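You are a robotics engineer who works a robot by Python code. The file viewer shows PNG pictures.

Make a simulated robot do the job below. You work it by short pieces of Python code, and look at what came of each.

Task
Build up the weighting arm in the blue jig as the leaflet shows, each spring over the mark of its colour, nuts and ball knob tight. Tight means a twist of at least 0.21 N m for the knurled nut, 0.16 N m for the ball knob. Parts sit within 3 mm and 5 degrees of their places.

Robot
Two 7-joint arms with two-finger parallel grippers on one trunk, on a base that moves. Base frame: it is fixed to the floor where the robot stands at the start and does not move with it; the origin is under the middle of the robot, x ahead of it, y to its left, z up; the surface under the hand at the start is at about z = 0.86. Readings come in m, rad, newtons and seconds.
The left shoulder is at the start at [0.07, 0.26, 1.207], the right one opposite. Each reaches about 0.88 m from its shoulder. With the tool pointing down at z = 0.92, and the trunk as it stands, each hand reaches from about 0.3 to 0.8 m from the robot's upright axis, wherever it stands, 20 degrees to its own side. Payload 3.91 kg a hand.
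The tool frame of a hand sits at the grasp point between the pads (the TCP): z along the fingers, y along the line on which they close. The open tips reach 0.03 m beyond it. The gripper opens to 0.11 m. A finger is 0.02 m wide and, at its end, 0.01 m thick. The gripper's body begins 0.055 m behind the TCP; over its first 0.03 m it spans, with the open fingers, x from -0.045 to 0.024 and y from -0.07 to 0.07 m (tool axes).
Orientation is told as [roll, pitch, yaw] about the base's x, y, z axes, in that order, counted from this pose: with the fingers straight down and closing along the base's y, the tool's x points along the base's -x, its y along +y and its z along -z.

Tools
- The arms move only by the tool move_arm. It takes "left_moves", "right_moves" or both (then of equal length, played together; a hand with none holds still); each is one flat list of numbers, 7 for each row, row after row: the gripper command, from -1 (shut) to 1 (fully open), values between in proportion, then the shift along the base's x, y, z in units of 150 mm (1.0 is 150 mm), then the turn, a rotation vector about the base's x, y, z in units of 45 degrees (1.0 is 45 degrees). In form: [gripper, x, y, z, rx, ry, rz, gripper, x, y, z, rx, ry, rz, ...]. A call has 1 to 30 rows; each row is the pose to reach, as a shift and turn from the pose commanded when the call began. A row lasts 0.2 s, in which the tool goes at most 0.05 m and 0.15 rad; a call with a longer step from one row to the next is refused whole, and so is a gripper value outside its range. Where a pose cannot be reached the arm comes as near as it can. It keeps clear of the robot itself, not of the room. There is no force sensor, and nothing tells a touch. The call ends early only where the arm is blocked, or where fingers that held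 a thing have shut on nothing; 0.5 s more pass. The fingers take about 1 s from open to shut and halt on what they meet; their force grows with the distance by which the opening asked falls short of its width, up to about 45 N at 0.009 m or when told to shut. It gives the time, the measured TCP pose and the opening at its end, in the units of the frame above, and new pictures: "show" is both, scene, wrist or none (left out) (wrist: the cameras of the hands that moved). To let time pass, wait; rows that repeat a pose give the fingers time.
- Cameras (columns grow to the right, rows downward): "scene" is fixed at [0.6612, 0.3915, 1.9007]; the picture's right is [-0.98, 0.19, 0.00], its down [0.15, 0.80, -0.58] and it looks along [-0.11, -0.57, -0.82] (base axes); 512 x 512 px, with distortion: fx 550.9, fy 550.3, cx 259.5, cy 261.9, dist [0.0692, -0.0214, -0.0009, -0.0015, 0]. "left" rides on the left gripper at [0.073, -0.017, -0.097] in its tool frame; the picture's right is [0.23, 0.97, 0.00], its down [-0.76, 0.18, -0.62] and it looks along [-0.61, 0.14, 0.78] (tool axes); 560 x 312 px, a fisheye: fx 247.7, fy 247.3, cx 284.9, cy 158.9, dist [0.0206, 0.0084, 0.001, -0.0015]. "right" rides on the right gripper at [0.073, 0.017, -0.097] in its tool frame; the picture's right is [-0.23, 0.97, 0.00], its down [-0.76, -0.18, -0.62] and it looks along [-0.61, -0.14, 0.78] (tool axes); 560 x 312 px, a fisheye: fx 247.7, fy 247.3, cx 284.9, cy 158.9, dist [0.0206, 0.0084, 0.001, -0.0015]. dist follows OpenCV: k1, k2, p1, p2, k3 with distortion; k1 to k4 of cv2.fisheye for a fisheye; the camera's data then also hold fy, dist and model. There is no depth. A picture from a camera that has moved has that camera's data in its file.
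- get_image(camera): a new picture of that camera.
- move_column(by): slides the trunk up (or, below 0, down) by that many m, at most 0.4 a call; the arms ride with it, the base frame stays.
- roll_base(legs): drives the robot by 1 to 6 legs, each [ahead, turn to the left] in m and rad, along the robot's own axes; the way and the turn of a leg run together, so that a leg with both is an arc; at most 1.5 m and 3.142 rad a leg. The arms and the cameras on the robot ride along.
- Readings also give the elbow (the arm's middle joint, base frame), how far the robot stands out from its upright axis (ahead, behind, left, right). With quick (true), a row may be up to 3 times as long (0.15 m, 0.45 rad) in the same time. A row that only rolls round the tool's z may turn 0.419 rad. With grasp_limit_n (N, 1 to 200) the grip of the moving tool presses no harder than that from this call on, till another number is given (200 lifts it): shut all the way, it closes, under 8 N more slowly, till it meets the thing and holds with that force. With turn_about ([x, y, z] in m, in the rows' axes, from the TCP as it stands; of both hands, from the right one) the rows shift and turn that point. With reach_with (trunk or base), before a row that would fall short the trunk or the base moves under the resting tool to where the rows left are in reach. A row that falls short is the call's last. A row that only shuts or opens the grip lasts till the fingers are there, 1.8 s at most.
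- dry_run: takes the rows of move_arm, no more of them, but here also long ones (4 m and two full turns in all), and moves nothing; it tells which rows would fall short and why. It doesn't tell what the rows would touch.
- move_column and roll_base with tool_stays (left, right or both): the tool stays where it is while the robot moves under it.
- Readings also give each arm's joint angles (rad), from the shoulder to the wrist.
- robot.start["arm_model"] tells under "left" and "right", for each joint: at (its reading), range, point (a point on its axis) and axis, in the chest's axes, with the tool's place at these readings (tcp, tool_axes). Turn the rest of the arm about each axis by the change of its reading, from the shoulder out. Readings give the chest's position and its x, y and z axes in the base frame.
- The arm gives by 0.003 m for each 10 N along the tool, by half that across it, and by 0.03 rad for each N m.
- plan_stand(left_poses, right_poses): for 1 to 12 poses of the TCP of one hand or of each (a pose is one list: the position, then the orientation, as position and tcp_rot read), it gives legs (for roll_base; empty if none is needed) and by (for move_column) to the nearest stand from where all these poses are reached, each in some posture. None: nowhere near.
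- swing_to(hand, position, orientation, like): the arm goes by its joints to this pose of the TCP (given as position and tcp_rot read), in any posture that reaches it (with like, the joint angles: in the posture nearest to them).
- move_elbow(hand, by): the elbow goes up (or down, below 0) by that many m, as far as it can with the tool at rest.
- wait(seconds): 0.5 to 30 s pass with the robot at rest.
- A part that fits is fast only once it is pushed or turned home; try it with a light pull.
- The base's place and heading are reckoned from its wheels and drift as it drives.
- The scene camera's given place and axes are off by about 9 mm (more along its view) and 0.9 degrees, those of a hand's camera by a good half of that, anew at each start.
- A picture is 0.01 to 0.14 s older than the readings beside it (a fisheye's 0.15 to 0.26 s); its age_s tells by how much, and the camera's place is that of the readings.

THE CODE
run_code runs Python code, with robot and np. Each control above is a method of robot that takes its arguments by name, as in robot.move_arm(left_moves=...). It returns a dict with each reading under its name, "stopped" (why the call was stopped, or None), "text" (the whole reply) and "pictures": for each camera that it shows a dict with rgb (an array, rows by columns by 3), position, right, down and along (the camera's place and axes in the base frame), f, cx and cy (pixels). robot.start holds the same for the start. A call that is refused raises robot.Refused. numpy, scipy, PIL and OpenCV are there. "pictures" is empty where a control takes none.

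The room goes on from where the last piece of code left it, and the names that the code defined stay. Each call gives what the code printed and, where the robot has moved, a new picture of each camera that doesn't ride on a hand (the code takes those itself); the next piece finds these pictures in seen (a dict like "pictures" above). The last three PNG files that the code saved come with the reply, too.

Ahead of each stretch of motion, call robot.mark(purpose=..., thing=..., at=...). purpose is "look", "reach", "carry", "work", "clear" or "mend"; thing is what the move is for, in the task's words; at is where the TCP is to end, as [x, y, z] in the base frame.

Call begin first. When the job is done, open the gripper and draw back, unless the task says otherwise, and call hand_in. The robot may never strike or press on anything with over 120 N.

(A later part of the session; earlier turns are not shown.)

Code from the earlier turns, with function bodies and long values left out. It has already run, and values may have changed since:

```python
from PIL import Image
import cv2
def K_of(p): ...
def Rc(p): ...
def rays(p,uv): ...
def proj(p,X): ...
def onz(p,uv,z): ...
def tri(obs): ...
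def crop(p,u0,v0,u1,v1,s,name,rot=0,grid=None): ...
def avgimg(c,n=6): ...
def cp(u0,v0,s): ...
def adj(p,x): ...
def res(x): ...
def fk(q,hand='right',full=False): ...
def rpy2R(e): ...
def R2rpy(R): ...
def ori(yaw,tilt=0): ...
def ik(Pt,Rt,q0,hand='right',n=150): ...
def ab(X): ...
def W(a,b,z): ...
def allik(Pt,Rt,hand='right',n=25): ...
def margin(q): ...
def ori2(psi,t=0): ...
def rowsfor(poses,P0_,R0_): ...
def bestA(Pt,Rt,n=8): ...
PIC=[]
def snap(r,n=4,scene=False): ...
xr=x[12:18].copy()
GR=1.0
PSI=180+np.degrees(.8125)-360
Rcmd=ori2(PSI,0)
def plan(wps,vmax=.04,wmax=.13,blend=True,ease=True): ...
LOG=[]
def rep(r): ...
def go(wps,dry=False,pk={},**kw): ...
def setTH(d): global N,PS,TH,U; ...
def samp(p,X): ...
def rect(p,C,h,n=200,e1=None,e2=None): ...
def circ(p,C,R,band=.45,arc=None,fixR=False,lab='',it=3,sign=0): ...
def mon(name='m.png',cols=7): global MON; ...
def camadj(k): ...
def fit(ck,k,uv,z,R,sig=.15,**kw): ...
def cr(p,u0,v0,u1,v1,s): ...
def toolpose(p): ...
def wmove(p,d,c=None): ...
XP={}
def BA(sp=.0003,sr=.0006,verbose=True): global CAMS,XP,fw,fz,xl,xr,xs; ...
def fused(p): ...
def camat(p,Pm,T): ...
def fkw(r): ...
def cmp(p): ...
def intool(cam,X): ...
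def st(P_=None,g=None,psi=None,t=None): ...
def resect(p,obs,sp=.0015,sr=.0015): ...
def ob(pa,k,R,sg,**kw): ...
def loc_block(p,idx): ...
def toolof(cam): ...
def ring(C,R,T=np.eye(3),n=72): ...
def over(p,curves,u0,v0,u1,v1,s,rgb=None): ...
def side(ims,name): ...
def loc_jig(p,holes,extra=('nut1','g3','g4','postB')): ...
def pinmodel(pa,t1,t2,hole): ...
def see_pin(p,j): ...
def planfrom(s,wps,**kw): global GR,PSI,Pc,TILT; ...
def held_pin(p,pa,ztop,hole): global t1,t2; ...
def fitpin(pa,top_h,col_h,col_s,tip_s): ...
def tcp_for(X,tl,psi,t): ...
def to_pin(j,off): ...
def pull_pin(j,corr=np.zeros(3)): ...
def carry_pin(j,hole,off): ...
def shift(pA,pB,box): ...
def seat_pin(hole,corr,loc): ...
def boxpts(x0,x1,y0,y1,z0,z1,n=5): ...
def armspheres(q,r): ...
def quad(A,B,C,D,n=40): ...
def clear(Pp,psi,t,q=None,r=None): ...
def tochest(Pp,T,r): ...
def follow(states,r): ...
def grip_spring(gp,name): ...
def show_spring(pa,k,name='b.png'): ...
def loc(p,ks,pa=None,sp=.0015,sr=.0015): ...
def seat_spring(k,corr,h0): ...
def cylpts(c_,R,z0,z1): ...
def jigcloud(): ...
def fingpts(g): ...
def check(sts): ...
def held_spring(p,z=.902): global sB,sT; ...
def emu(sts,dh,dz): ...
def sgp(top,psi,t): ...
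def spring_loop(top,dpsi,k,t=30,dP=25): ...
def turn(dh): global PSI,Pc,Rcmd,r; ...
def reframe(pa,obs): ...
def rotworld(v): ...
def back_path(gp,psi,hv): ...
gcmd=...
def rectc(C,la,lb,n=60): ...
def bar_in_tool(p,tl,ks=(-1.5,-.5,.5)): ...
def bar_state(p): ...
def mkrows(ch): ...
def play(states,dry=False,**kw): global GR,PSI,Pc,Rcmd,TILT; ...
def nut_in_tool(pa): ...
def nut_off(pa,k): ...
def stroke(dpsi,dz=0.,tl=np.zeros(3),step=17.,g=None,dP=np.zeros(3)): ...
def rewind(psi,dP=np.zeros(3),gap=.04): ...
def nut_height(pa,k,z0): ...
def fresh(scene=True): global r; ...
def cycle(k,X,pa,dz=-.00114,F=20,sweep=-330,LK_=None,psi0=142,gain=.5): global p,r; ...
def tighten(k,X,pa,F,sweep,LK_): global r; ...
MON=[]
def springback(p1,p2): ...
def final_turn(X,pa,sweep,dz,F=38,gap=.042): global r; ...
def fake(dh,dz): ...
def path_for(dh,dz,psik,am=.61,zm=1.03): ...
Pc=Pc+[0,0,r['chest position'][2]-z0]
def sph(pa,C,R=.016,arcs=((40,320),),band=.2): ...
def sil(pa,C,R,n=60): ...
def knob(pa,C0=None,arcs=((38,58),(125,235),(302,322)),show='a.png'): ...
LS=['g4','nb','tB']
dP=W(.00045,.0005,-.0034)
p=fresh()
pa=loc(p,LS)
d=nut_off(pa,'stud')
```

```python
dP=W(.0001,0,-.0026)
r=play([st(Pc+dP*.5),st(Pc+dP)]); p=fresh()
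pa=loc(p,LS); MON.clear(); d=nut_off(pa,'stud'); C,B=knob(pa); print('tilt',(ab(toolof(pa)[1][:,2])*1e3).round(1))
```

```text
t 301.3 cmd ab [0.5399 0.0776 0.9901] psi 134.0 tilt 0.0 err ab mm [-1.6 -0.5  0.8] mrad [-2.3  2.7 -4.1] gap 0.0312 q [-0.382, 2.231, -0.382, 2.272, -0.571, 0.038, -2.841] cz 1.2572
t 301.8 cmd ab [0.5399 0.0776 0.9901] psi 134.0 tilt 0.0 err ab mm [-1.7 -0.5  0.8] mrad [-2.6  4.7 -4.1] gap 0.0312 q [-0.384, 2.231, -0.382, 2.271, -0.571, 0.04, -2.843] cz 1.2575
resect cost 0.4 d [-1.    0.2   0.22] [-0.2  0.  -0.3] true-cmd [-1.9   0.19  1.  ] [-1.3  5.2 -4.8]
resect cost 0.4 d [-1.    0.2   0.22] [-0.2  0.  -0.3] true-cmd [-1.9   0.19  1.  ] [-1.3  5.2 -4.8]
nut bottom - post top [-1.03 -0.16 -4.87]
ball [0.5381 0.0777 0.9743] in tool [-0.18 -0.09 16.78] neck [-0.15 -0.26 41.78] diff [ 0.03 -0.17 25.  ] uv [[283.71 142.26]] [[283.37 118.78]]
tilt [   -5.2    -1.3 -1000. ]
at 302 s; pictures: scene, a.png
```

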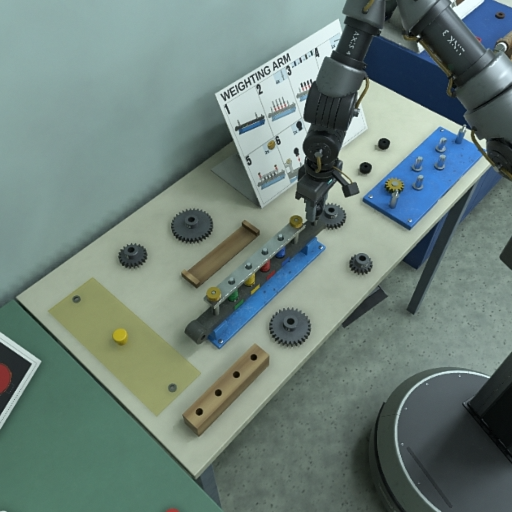

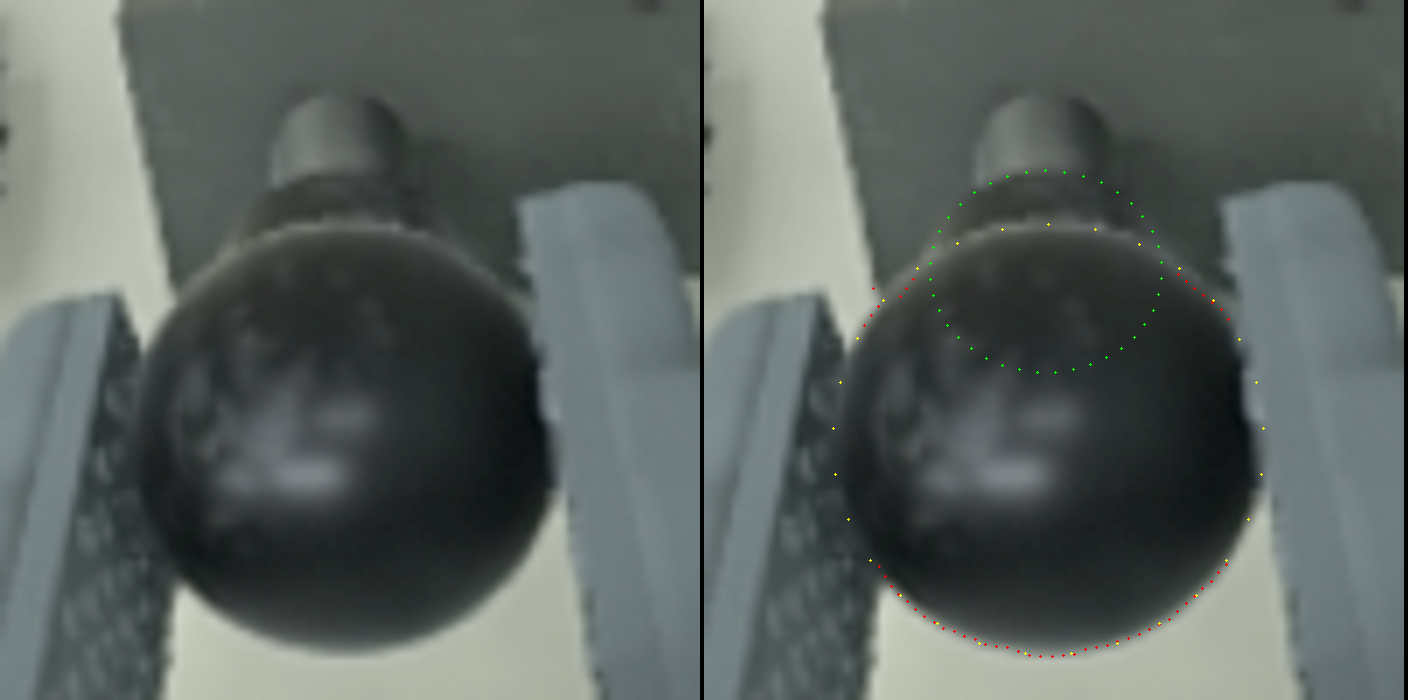

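```python
dP=W(.0005,0,-.0026)
r=play([st(Pc+dP*[1,1,.5]),st(Pc+dP)]); p=fresh()
pa=loc(p,LS); MON.clear(); d=nut_off(pa,'stud'); C,B=knob(pa); print('tilt',(ab(toolof(pa)[1][:,2])*1e3).round(1))
```

```text
t 302.4 cmd ab [0.5404 0.0776 0.9875] psi 134.0 tilt 0.0 err ab mm [-2.1 -0.5  3.4] mrad [-2.3  2.7 -4.1] gap 0.0312 q [-0.384, 2.229, -0.382, 2.269, -0.569, 0.04, -2.845] cz 1.2568
t 302.9 cmd ab [0.5404 0.0776 0.9875] psi 134.0 tilt 0.0 err ab mm [-2.1 -0.5  3.4] mrad [-2.3  2.7 -4.1] gap 0.0312 q [-0.384, 2.229, -0.382, 2.267, -0.571, 0.04, -2.845] cz 1.2568
resect cost 0.9 d [-1.25  0.17  1.07] [-0.1  0.2 -0.6] true-cmd [-2.45  0.13  3.61] [-0.8  4.  -5.1]
resect cost 0.9 d [-1.25  0.18  1.06] [-0.1  0.2 -0.6] true-cmd [-2.45  0.13  3.6 ] [-0.8  4.  -5.1]
nut bottom - post top [-1.03 -0.2  -4.87]
ball [0.5381 0.0777 0.9743] in tool [-0.2 -0.1 16.8] neck [-0.19 -0.59 41.8 ] diff [ 1.0e-02 -4.9e-01  2.5e+01] uv [[283.7  142.27]] [[282.85 118.93]]
tilt [-4.e+00 -8.e-01 -1.e+03]
at 303 s; pictures: scene, a.png
```

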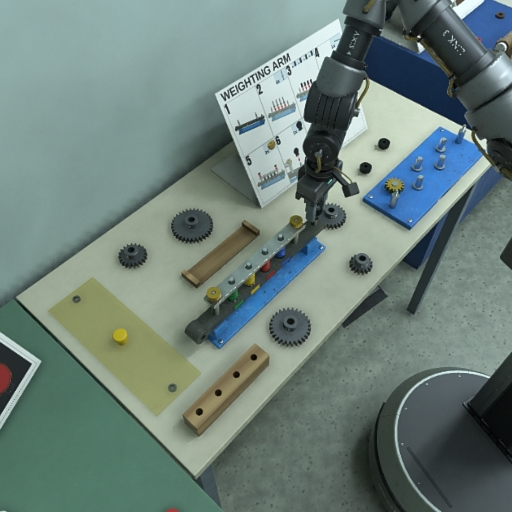

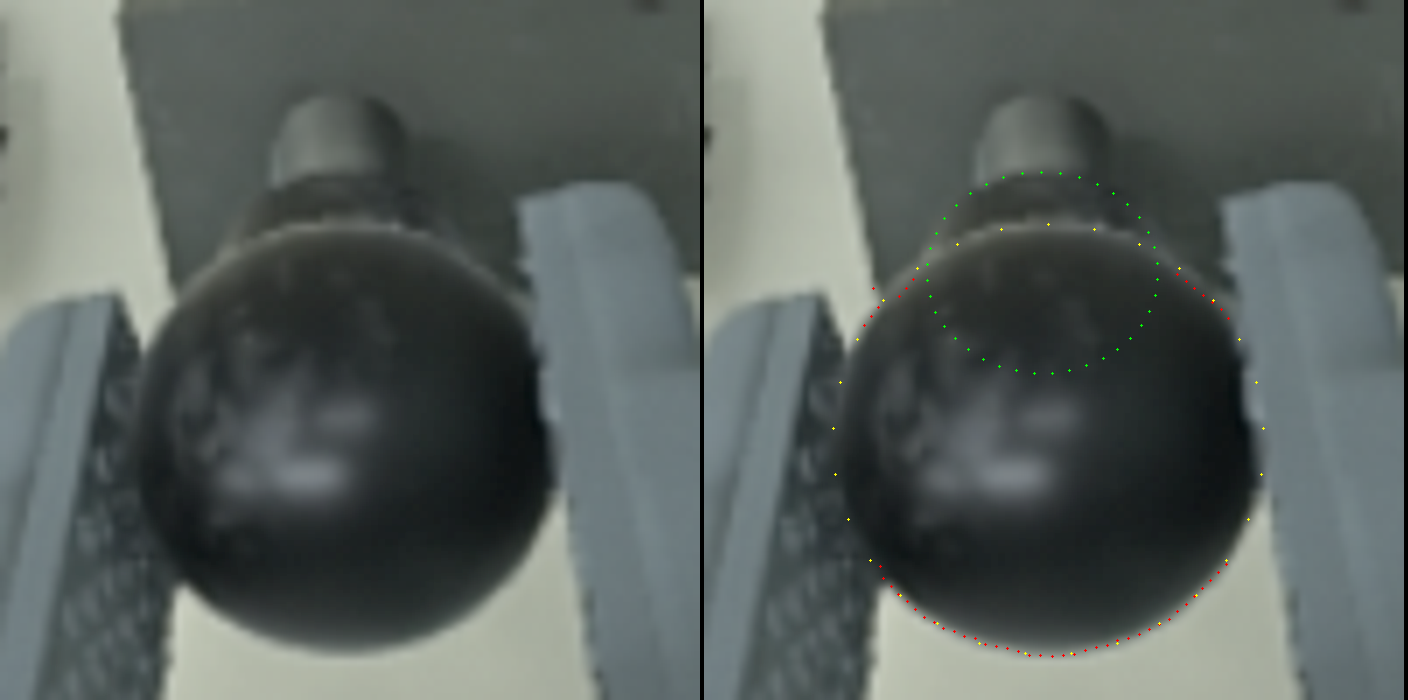

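```python
sts=[s+np.r_[W(-.0007,0,0)*min(1,(i+1)/2),0,0,0] for i,s in enumerate(stroke(-327,0,g=-1,step=20))]
if check(sts):
    robot.mark(purpose='work',thing='ball knob',at=[float(v) for v in sts[-1][:3]])
    r=play(sts); p=fresh(); pa=adj(fused(p),xr)
    pa=loc(p,LS); mon('b.png'); d=nut_off(pa,'stud'); C,B=knob(pa); print('tilt',(ab(toolof(pa)[1][:,2])*1e3).round(1))
```

```text
{'leaf': 0.158, 'wall': 0.28, 'cab': 0.518, 'low': 1.042, 'armleaf': 0.22} jig body 0.043 fingers 0.003 end q [-0.35  2.14 -0.33  2.26 -0.69  0.03  2.85] ikerr 0.0001 18
every row is in reach
t 307.0 cmd ab [0.5397 0.0776 0.9875] psi -193.0 tilt 0.0 err ab mm [-1.9 -0.6  2.8] mrad [-1.2  2.9 -5.1] gap 0.0312 q [-0.344, 2.155, -0.332, 2.267, -0.686, 0.035, 2.861] cz 1.2565
t 307.5 cmd ab [0.5397 0.0776 0.9875] psi -193.0 tilt 0.0 err ab mm [-1.9 -0.6  2.8] mrad [-1.2  2.9 -6.1] gap 0.0312 q [-0.344, 2.155, -0.332, 2.267, -0.686, 0.035, 2.861] cz 1.2565
resect cost 4.7 d [ 0.44 -0.6  -0.02] [ 0.5  1.4 -2.6] true-cmd [-0.78 -0.69  1.81] [-1.2  4.4 -9.2]
resect cost 6.9 d [ 0.49 -0.57 -0.06] [ 0.3  1.3 -3.2] true-cmd [-0.73 -0.66  1.77] [-1.4  4.3 -9.8]
nut bottom - post top [ 0.06 -0.92 -6.7 ]
ball [0.5394 0.077  0.9722] in tool [-0.42 -0.2  17.08] neck [-0.28 -0.8  42.08] diff [ 0.14 -0.59 25.  ] uv [[283.6  142.34]] [[282.56 118.91]]
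tilt [   -4.3    -1.3 -1000. ]
at 307 s; pictures: scene, b.png, a.png
```

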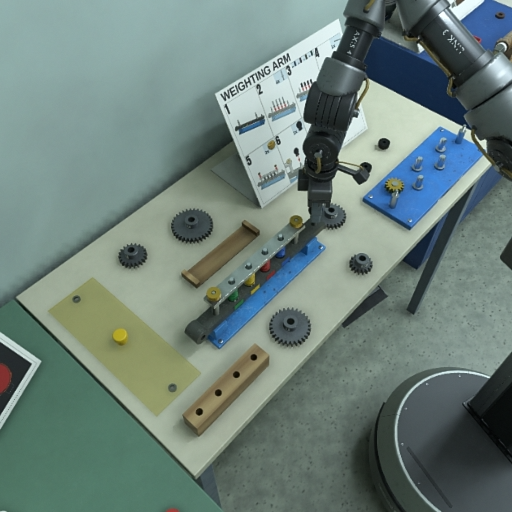

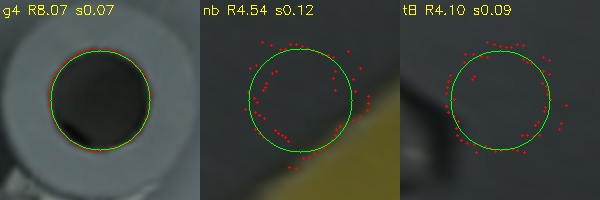

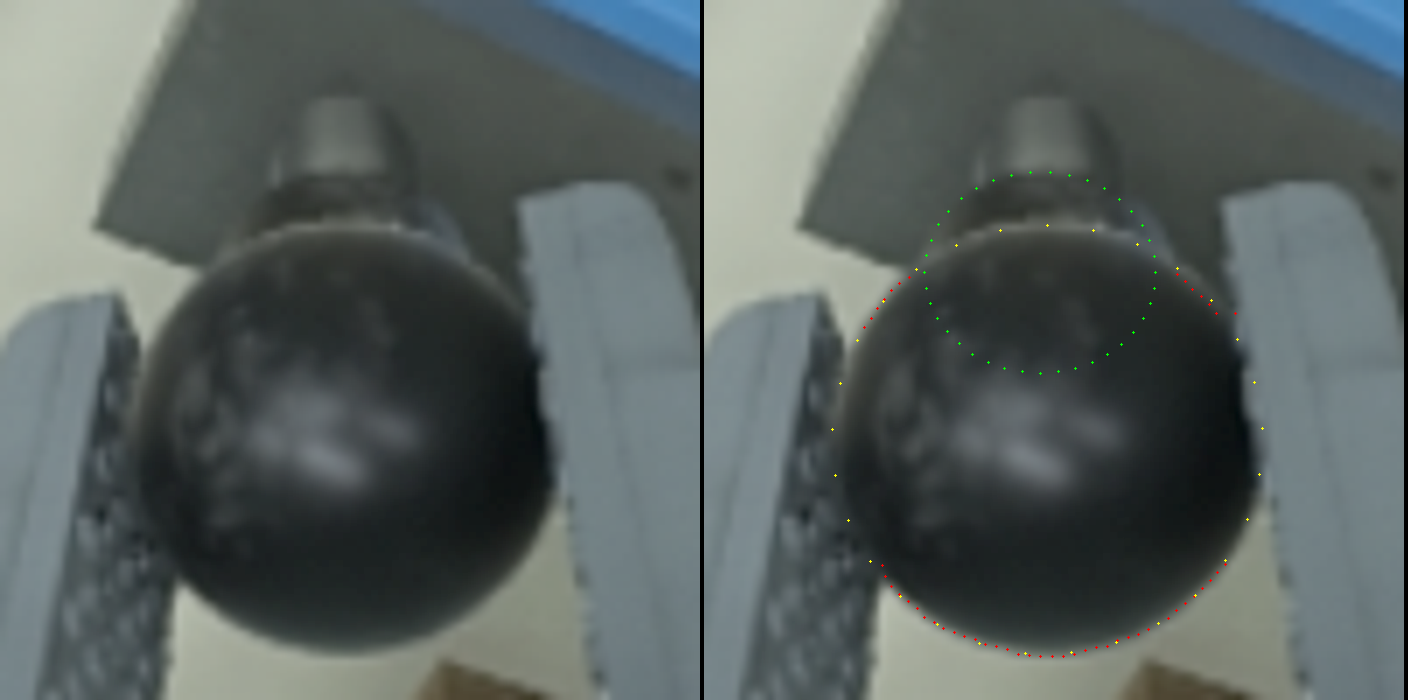

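```python
gk=gcmd(.043)
r=play([st(Pc+[0,0,.001],g=gk)]+[s+np.r_[0,0,.001,0,0,0] for s in stroke(137-PSI,g=gk,step=23)]); p=fresh()
pa=loc(p,LS); mon('b.png'); C,B=knob(pa); print('tilt',(ab(toolof(pa)[1][:,2])*1e3).round(1))
def on_axis(pa,C,A):
    d=C-pa['position']; w=A-pa['position']; s_=(w[:2]@d[:2])/(d[:2]@d[:2]); X=pa['position']+s_*d
    print('ball on axis',ab(X).round(4),'in tool',(intool(pa,X)*1e3).round(2)); return X
AX=W(.5385,.0777,0); X=on_axis(pa,C,AX)
```

```text
t 311.3 cmd ab [0.5397 0.0776 0.9885] psi 137.0 tilt 0.0 err ab mm [-1.   1.1  1. ] mrad [ 4.6 -3.3 -5.5] gap 0.0431 q [-0.389, 2.229, -0.379, 2.272, -0.569, 0.026, -2.892] cz 1.2573
t 311.8 cmd ab [0.5397 0.0776 0.9885] psi 137.0 tilt 0.0 err ab mm [-1.1  1.   1. ] mrad [ 3.3 -1.5 -7.5] gap 0.0431 q [-0.389, 2.229, -0.379, 2.272, -0.569, 0.026, -2.889] cz 1.2572
resect cost 0.5 d [-0.35 -0.11  0.46] [-0.6 -0.3  0.1] true-cmd [-0.89  0.7   1.  ] [ 2.  -1.4 -7.9]
resect cost 0.5 d [-0.35 -0.11  0.45] [-0.6 -0.3  0.1] true-cmd [-0.89  0.7   0.99] [ 2.  -1.4 -7.9]
ball [0.5381 0.0776 0.9731] in tool [ 0.84 -0.6  16.3 ] neck [ 1.13 -0.49 41.3 ] diff [ 0.28  0.1  25.  ] uv [[282.28 141.41]] [[282.47 117.46]]
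tilt [    1.4     2.  -1000. ]
ball on axis [0.5385 0.0776 0.9726] in tool [ 0.5  -0.68 16.81]
at 312 s; pictures: scene, b.png, a.png
```

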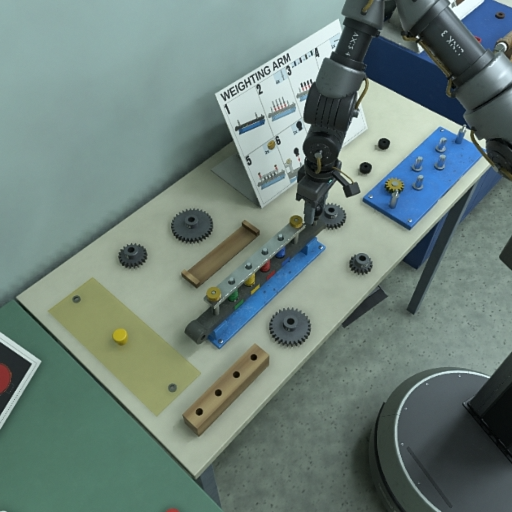

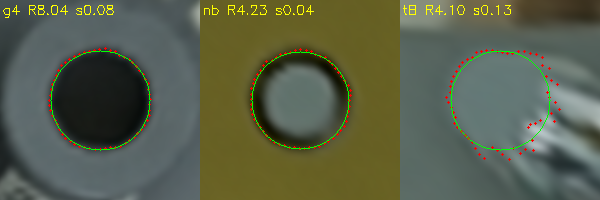

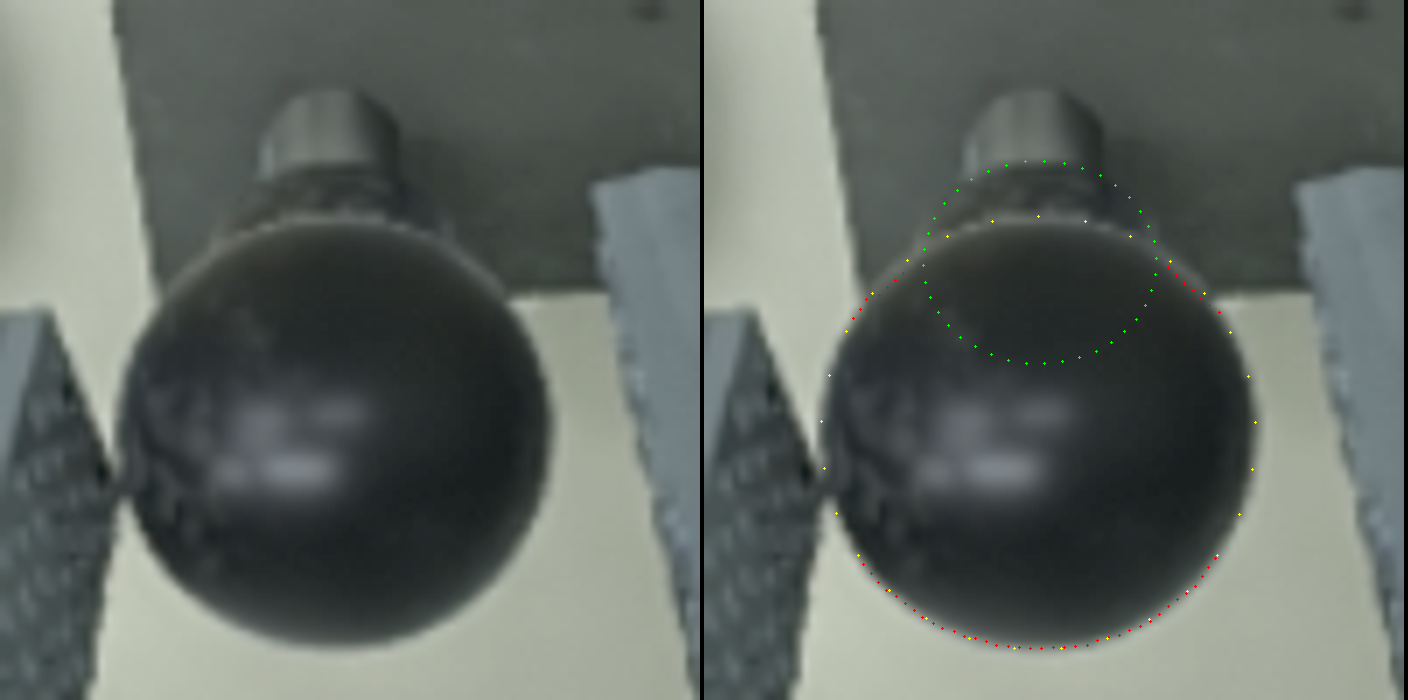

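```python
AX=W(.5381,.0776,0); X=on_axis(pa,C,AX)
def kcycle(X,pa,sweep=-330,F=30):
    global r,p
    t=intool(pa,X); corr=Rcmd@((t-[0,-.0002,0])*[.5,.5,0])
    if np.linalg.norm(corr)<.0004: corr*=0
    P1=Pc+corr; dz=sweep/360*.00125
    r=play([st(g=-1)]+[s+np.r_[corr,0,0,0] for s in stroke(sweep,dz,g=-1,step=22)],grasp_limit_n=F); lag=LOG[-1][4][2]
    if r['stopped'] or lag>-.0015: return X,pa,True
    play([st(g=gk)]+stroke(137-PSI,g=gk,step=23)); p=fresh()
    pa=loc(p,LS); MON.clear(); C,B=knob(pa); return on_axis(pa,C,AX),pa,False
for i in range(2):
    X,pa,stiff=kcycle(X,pa); print('---',stiff)
    if stiff: break
```

```text
ball on axis [0.5381 0.0776 0.9732] in tool [ 0.88 -0.59 16.24]
t 316.2 cmd ab [0.5393 0.0774 0.9873] psi -193.0 tilt 0.0 err ab mm [-1.1  1.8  1.3] mrad [  4.1  -1.8 -11.1] gap 0.0312 q [-0.342, 2.15, -0.332, 2.271, -0.688, 0.021, 2.866] cz 1.2572
t 320.6 cmd ab [0.5393 0.0774 0.9873] psi 137.0 tilt 0.0 err ab mm [-0.3 -0.3  0.1] mrad [ 3.9  0.7 -6.5] gap 0.043 q [-0.387, 2.213, -0.375, 2.269, -0.579, 0.023, -2.899] cz 1.2574
t 321.1 cmd ab [0.5393 0.0774 0.9873] psi 137.0 tilt 0.0 err ab mm [-0.4 -0.3 -0.1] mrad [ 3.9  0.7 -9.5] gap 0.043 q [-0.387, 2.213, -0.375, 2.269, -0.579, 0.023, -2.894] cz 1.2574
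resect cost 0.3 d [-0.    0.61 -0.46] [-0.4 -0.3  0.3] true-cmd [-0.29  0.57 -0.31] [ 2.8  0.7 -9. ]
resect cost 0.3 d [-0.01  0.61 -0.45] [-0.4 -0.3  0.3] true-cmd [-0.3   0.57 -0.3 ] [ 2.9  0.7 -9. ]
ball [0.5391 0.0776 0.9709] in tool [-0.06 -0.34 16.06] neck [ 0.63 -0.26 41.06] diff [ 0.69  0.07 25.  ] uv [[283.19 142.95]] [[283.04 118.27]]
ball on axis [0.5381 0.0777 0.9724] in tool [ 0.95 -0.09 14.58]
--- False
t 325.5 cmd ab [0.5389 0.0773 0.9862] psi -193.0 tilt 0.0 err ab mm [0.5 1.7 0.2] mrad [ 4.4  1.  -8.1] gap 0.031 q [-0.346, 2.147, -0.333, 2.269, -0.684, 0.019, 2.859] cz 1.2582
t 329.7 cmd ab [0.5389 0.0773 0.9862] psi 137.0 tilt 0.0 err ab mm [ 0.  -0.   0.6] mrad [ 0.3 -2.  -5.5] gap 0.0432 q [-0.396, 2.217, -0.372, 2.271, -0.579, 0.019, -2.894] cz 1.2575
t 330.2 cmd ab [0.5389 0.0773 0.9862] psi 137.0 tilt 0.0 err ab mm [0.1 0.2 0.7] mrad [ 0.3 -2.  -9.5] gap 0.0432 q [-0.396, 2.217, -0.37, 2.271, -0.579, 0.019, -2.889] cz 1.2575
resect cost 0.5 d [-0.27  0.51 -0.14] [-0.5 -0.1 -0.1] true-cmd [-0.38  0.59 -0.23] [-1.1 -2.2 -8.6]
resect cost 0.4 d [-0.27  0.51 -0.14] [-0.5 -0.1 -0.1] true-cmd [-0.39  0.59 -0.22] [-1.  -2.2 -8.6]
ball [0.5393 0.0776 0.9696] in tool [-0.73 -0.39 16.34] neck [-0.05 -0.19 41.34] diff [ 0.68  0.21 25.  ] uv [[283.4 143.7]] [[283.45 118.97]]
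ball on axis [0.5381 0.0777 0.9713] in tool [ 0.42 -0.11 14.65]
--- False
at 330 s; pictures: scene, a.png
```

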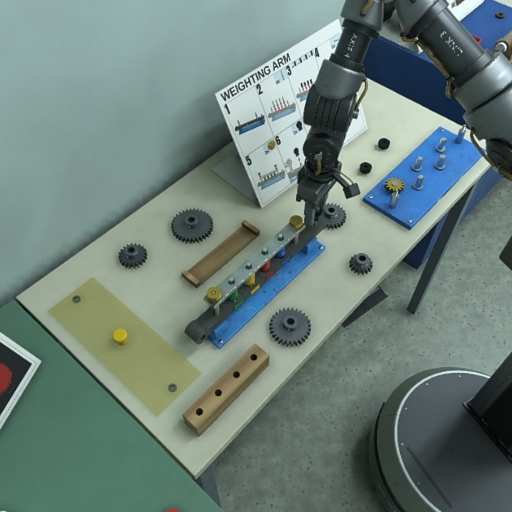

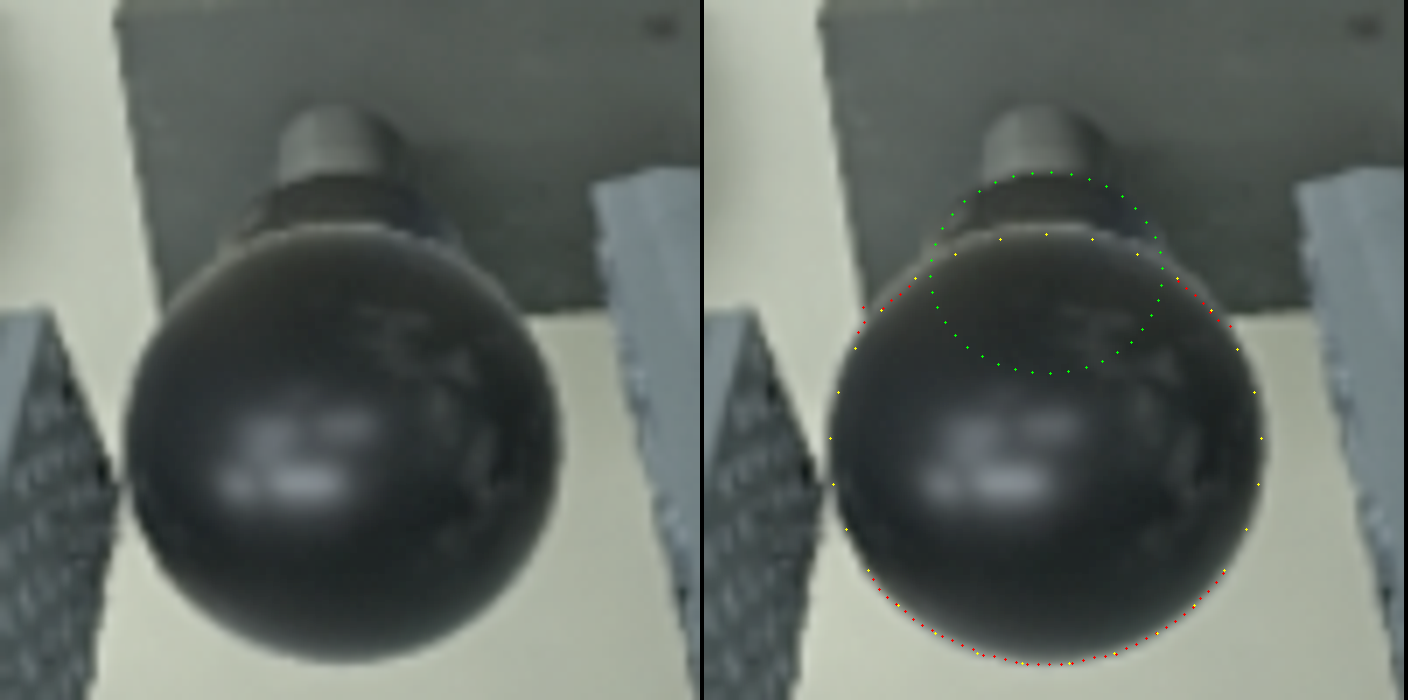

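```python
knob.__defaults__=(None,((68,292),),'a.png')
for q_ in PIC[-3:]:
    pa=loc(q_,LS); MON.clear(); C,B=knob(pa)
AX=C*[1,1,0]*.5+AX*.5; X=on_axis(pa,C,AX)
X,pa,stiff=kcycle(X,pa); print('---',stiff)
```

```text
resect cost 0.5 d [-0.35 -0.11  0.46] [-0.6 -0.3  0.1] true-cmd [-0.89  0.7   1.  ] [ 2.  -1.4 -7.9]
resect cost 0.5 d [-0.35 -0.11  0.45] [-0.6 -0.3  0.1] true-cmd [-0.89  0.7   0.99] [ 2.  -1.4 -7.9]
ball [0.5379 0.0776 0.9734] in tool [ 1.1  -0.55 16.01] neck [ 1.26 -0.47 41.01] diff [ 0.17  0.08 25.  ] uv [[282.25 141.32]] [[282.46 117.49]]
resect cost 0.3 d [-0.    0.61 -0.46] [-0.4 -0.3  0.3] true-cmd [-0.29  0.57 -0.31] [ 2.8  0.7 -9. ]
resect cost 0.3 d [-0.01  0.61 -0.45] [-0.4 -0.3  0.3] true-cmd [-0.3   0.57 -0.3 ] [ 2.9  0.7 -9. ]
ball [0.5379 0.0777 0.9723] in tool [ 1.2  -0.03 14.68] neck [ 1.26 -0.13 39.68] diff [ 0.06 -0.1  25.  ] uv [[283.18 142.42]] [[283.   118.45]]
resect cost 0.5 d [-0.27  0.51 -0.14] [-0.5 -0.1 -0.1] true-cmd [-0.38  0.59 -0.23] [-1.1 -2.2 -8.6]
resect cost 0.4 d [-0.27  0.51 -0.14] [-0.5 -0.1 -0.1] true-cmd [-0.39  0.59 -0.22] [-1.  -2.2 -8.6]
ball [0.5377 0.0778 0.9712] in tool [ 0.78 -0.02 14.7 ] neck [ 0.72 -0.   39.7 ] diff [-6.0e-02  2.0e-02  2.5e+01] uv [[283.39 143.05]] [[283.43 119.16]]
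ball on axis [0.5379 0.0777 0.971 ] in tool [ 0.6  -0.06 14.97]
t 334.7 cmd ab [0.5389 0.0773 0.985 ] psi -193.0 tilt 0.0 err ab mm [-1.4  2.1 -0.2] mrad [-0.1 -1.4 -8.1] gap 0.0308 q [-0.363, 2.145, -0.319, 2.267, -0.688, 0.014, 2.866] cz 1.2596
t 338.9 cmd ab [0.5389 0.0773 0.985 ] psi 137.0 tilt 0.0 err ab mm [-0.4  0.6  0.4] mrad [ 1.2 -0.8 -8.5] gap 0.0434 q [-0.4, 2.22, -0.375, 2.272, -0.571, 0.016, -2.892] cz 1.256
t 339.4 cmd ab [0.5389 0.0773 0.985 ] psi 137.0 tilt 0.0 err ab mm [-0.4  0.6  0.4] mrad [ -0.7  -2.1 -10.5] gap 0.0434 q [-0.401, 2.22, -0.375, 2.272, -0.571, 0.016, -2.889] cz 1.256
resect cost 0.3 d [-0.47 -0.18 -0.33] [-0.3  0.  -0.2] true-cmd [-1.03 -0.17 -0.51] [-0.5 -1.7 -9.8]
resect cost 0.3 d [-0.46 -0.17 -0.33] [-0.3  0.  -0.2] true-cmd [-1.03 -0.17 -0.51] [-0.5 -1.7 -9.8]
ball [0.5375 0.0777 0.9703] in tool [ 0.27  0.58 14.21] neck [ 0.2   0.23 39.21] diff [-0.07 -0.35 25.  ] uv [[284.78 144.17]] [[284.02 120.22]]
ball on axis [0.5379 0.0777 0.9697] in tool [-0.14  0.49 14.8 ]
--- False
at 339 s; pictures: scene, a.png
```

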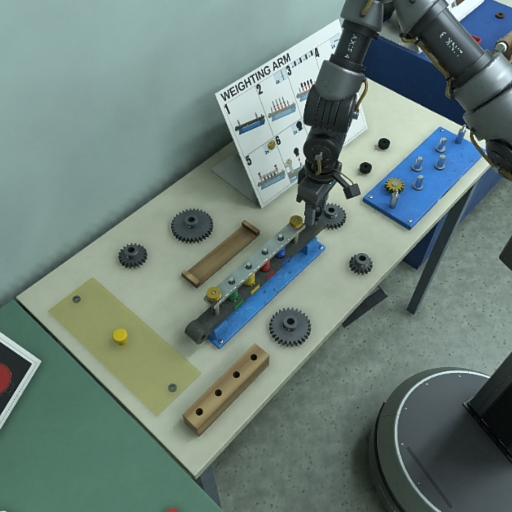

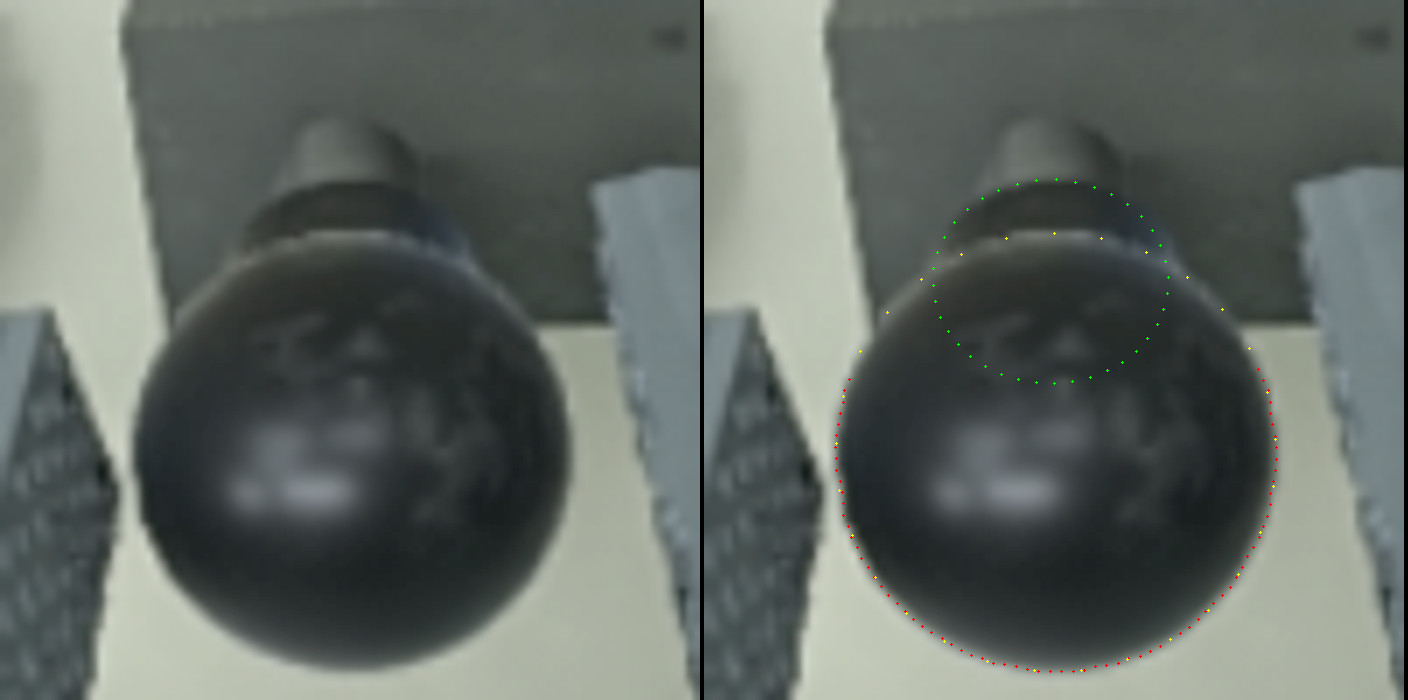

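```python
X,pa,stiff=kcycle(X,pa,F=34); print('---',stiff)
if stiff:
    p1=fresh(); side([over(p1,[],235,80,335,180,7)],'a.png')
```

```text
t 344.0 cmd ab [0.5389 0.0773 0.9839] psi -193.0 tilt 0.0 err ab mm [-1.5  1.8  1.2] mrad [-3.1 -2.6  5.9] gap 0.0309 q [-0.363, 2.15, -0.323, 2.267, -0.682, 0.017, 2.852] cz 1.2572
--- True
t 344.5 cmd ab [0.5389 0.0773 0.9839] psi -193.0 tilt 0.0 err ab mm [-1.5  1.8  1.2] mrad [-3.1 -2.6  5.9] gap 0.0309 q [-0.363, 2.15, -0.323, 2.267, -0.682, 0.017, 2.852] cz 1.2573
at 345 s; pictures: scene, a.png
```

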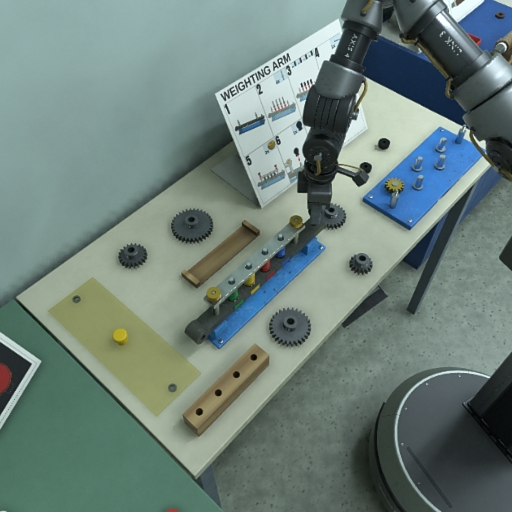

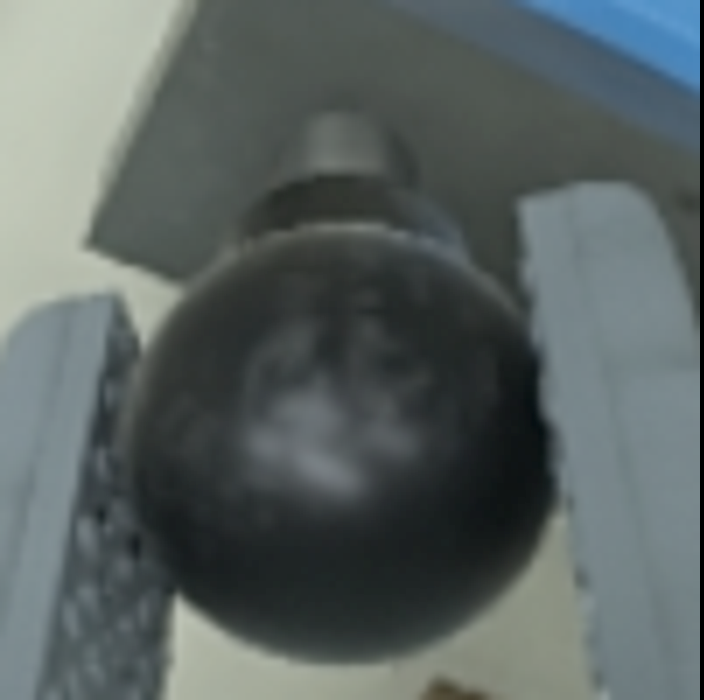

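```python
robot.mark(purpose='clear',thing='ball knob',at=[float(v) for v in W(.53,.03,1.10)])
r=play([st(g=gcmd(.048))]); p=p2=fresh(); springback(p1,p2)
pa=loc(p,['g4']); MON.clear(); C,B=knob(pa,arcs=((95,265),),show=None); X=on_axis(pa,C,AX)
side([over(p1,[],235,80,335,180,7),over(p2,[],235,80,335,180,7)],'b.png')
Image.fromarray(over(pa,[],0,0,560,312,3)).save('a.png')
```

```text
t 345.1 cmd ab [0.5389 0.0773 0.9839] psi -193.0 tilt 0.0 err ab mm [1.1 0.1 0. ] mrad [ -2.2  -0.5 -11.1] gap 0.0481 q [-0.365, 2.15, -0.321, 2.265, -0.684, 0.017, 2.868] cz 1.2573
t 345.6 cmd ab [0.5389 0.0773 0.9839] psi -193.0 tilt 0.0 err ab mm [0.9 0.3 0. ] mrad [ -2.2  -0.5 -13.1] gap 0.0481 q [-0.365, 2.149, -0.321, 2.267, -0.684, 0.017, 2.869] cz 1.2573
spring-back [ -0.04  -0.44  -0.11   0.25   0.22 -17.84] 175
resect cost 0.1 d [-0.47 -0.55 -0.03] [-0.  0. -0.] true-cmd [ 0.03  0.08 -0.01] [ -3.2  -1.4 -12.7]
resect cost 0.1 d [-0.47 -0.55 -0.03] [-0.  0. -0.] true-cmd [ 0.03  0.08 -0.01] [ -3.2  -1.4 -12.7]
ball [0.5379 0.0771 0.9696] in tool [ 0.95  0.46 14.26] neck [ 0.9   0.05 39.26] diff [-0.04 -0.41 25.  ] uv [[284.24 143.1 ]] [[283.45 119.25]]
ball on axis [0.5381 0.0772 0.9692] in tool [ 0.68  0.4  14.65]
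at 346 s; pictures: scene, b.png, a.png
```

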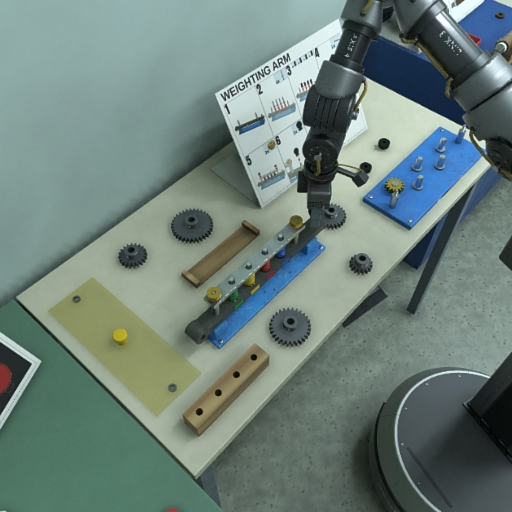

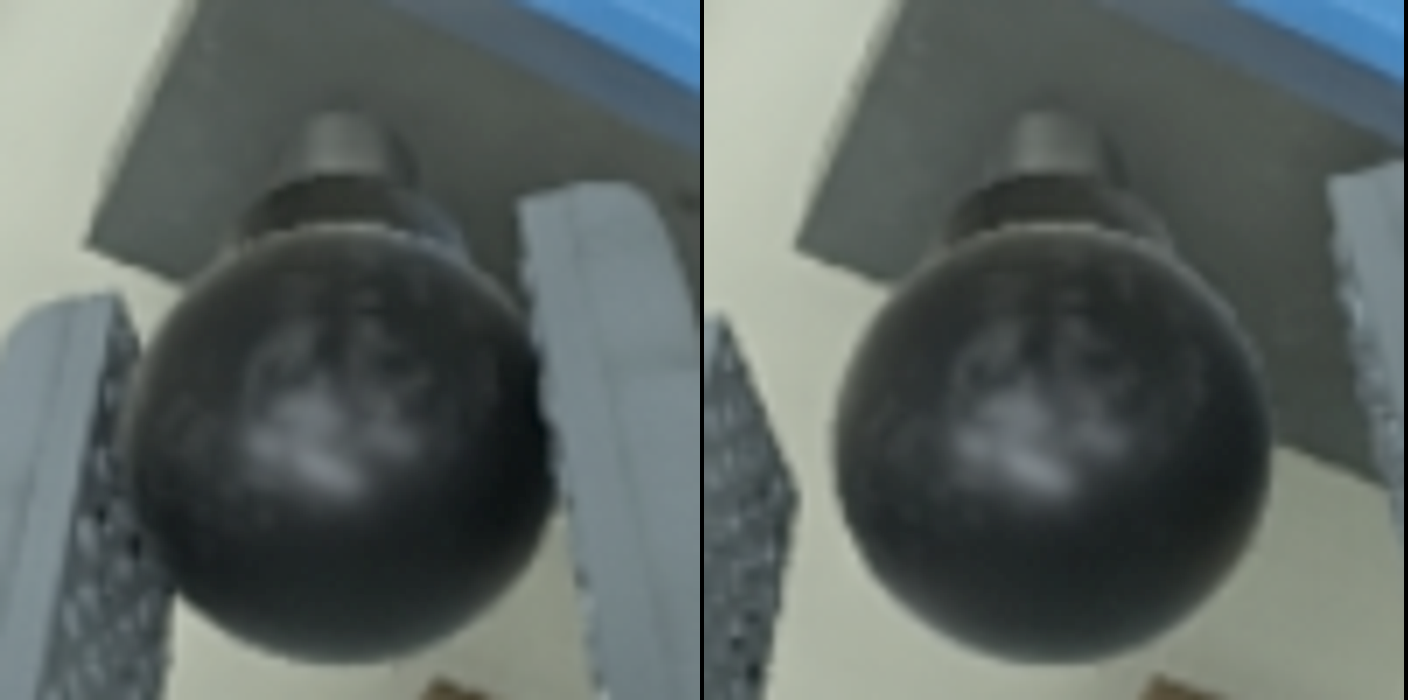

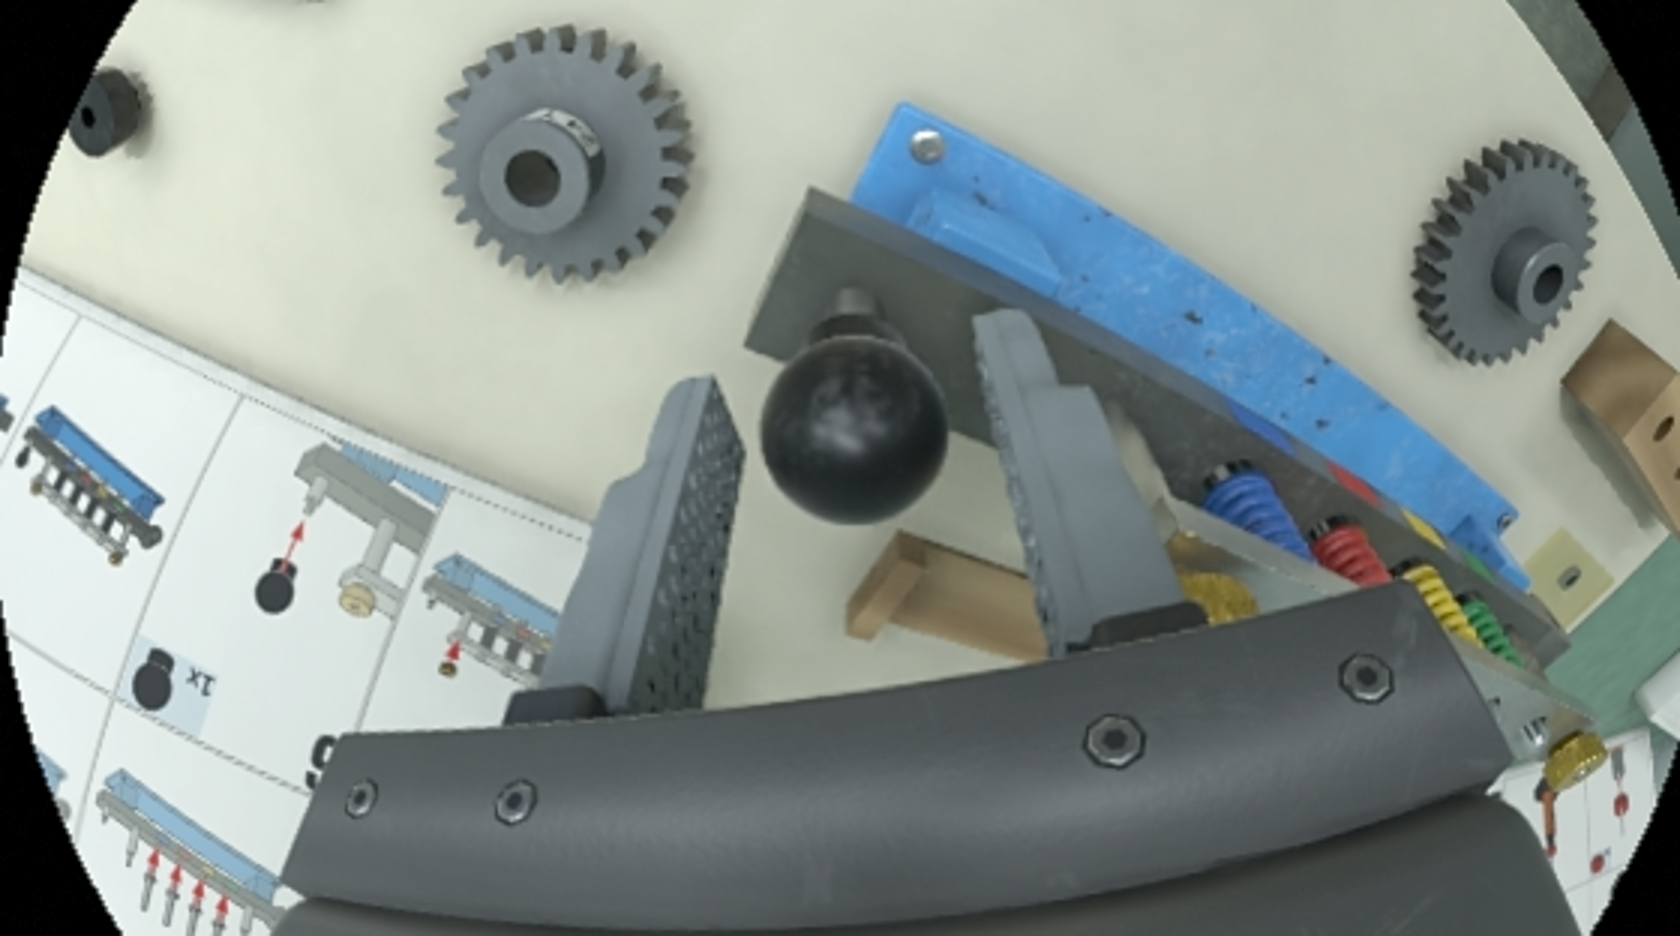

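```python
A0=ab(Pc)
sts=plan([(W(A0[0],A0[1],1.04),PSI,0,GR,.025),(W(.55,.04,1.12),PSI,0,1)])
if check(sts):
    robot.mark(purpose='clear',thing='ball knob',at=[float(v) for v in sts[-1][:3]])
    r=play(sts); p=fresh(); pa=adj(fused(p),xr)
    Image.fromarray(over(pa,[],230,0,560,200,5)).save('a.png')
    S=avgimg('scene',8); crop(S,170,180,350,360,6,'b.png')
    S0=robot.start['pictures']['scene']['rgb']; side([cv2.resize(np.array(S0),None,fx=1.6,fy=1.6),cv2.resize(S['rgb'],None,fx=1.6,fy=1.6)],'c.png')
```

```text
{'leaf': 0.171, 'wall': 0.311, 'cab': 0.516, 'low': 1.049, 'armleaf': 0.225} jig body 0.044 fingers 0.016 end q [ 0.1   2.41 -0.54  2.3  -0.74  0.39  2.76] ikerr 0.0 6
every row is in reach
t 347.3 cmd ab [0.55 0.04 1.12] psi -193.0 tilt 0.0 err ab mm [-0.1  0.8  0. ] mrad [  1.4  -0.1 -12.1] gap 0.11 q [0.154, 2.342, -0.497, 2.299, -0.85, 0.386, 2.768] cz 1.2564
t 347.8 cmd ab [0.55 0.04 1.12] psi -193.0 tilt 0.0 err ab mm [-0.1  0.6 -0.1] mrad [ -0.1  -1.4 -12.1] gap 0.11 q [0.152, 2.342, -0.496, 2.299, -0.85, 0.386, 2.768] cz 1.2565
at 348 s; pictures: scene, a.png, b.png, c.png
```

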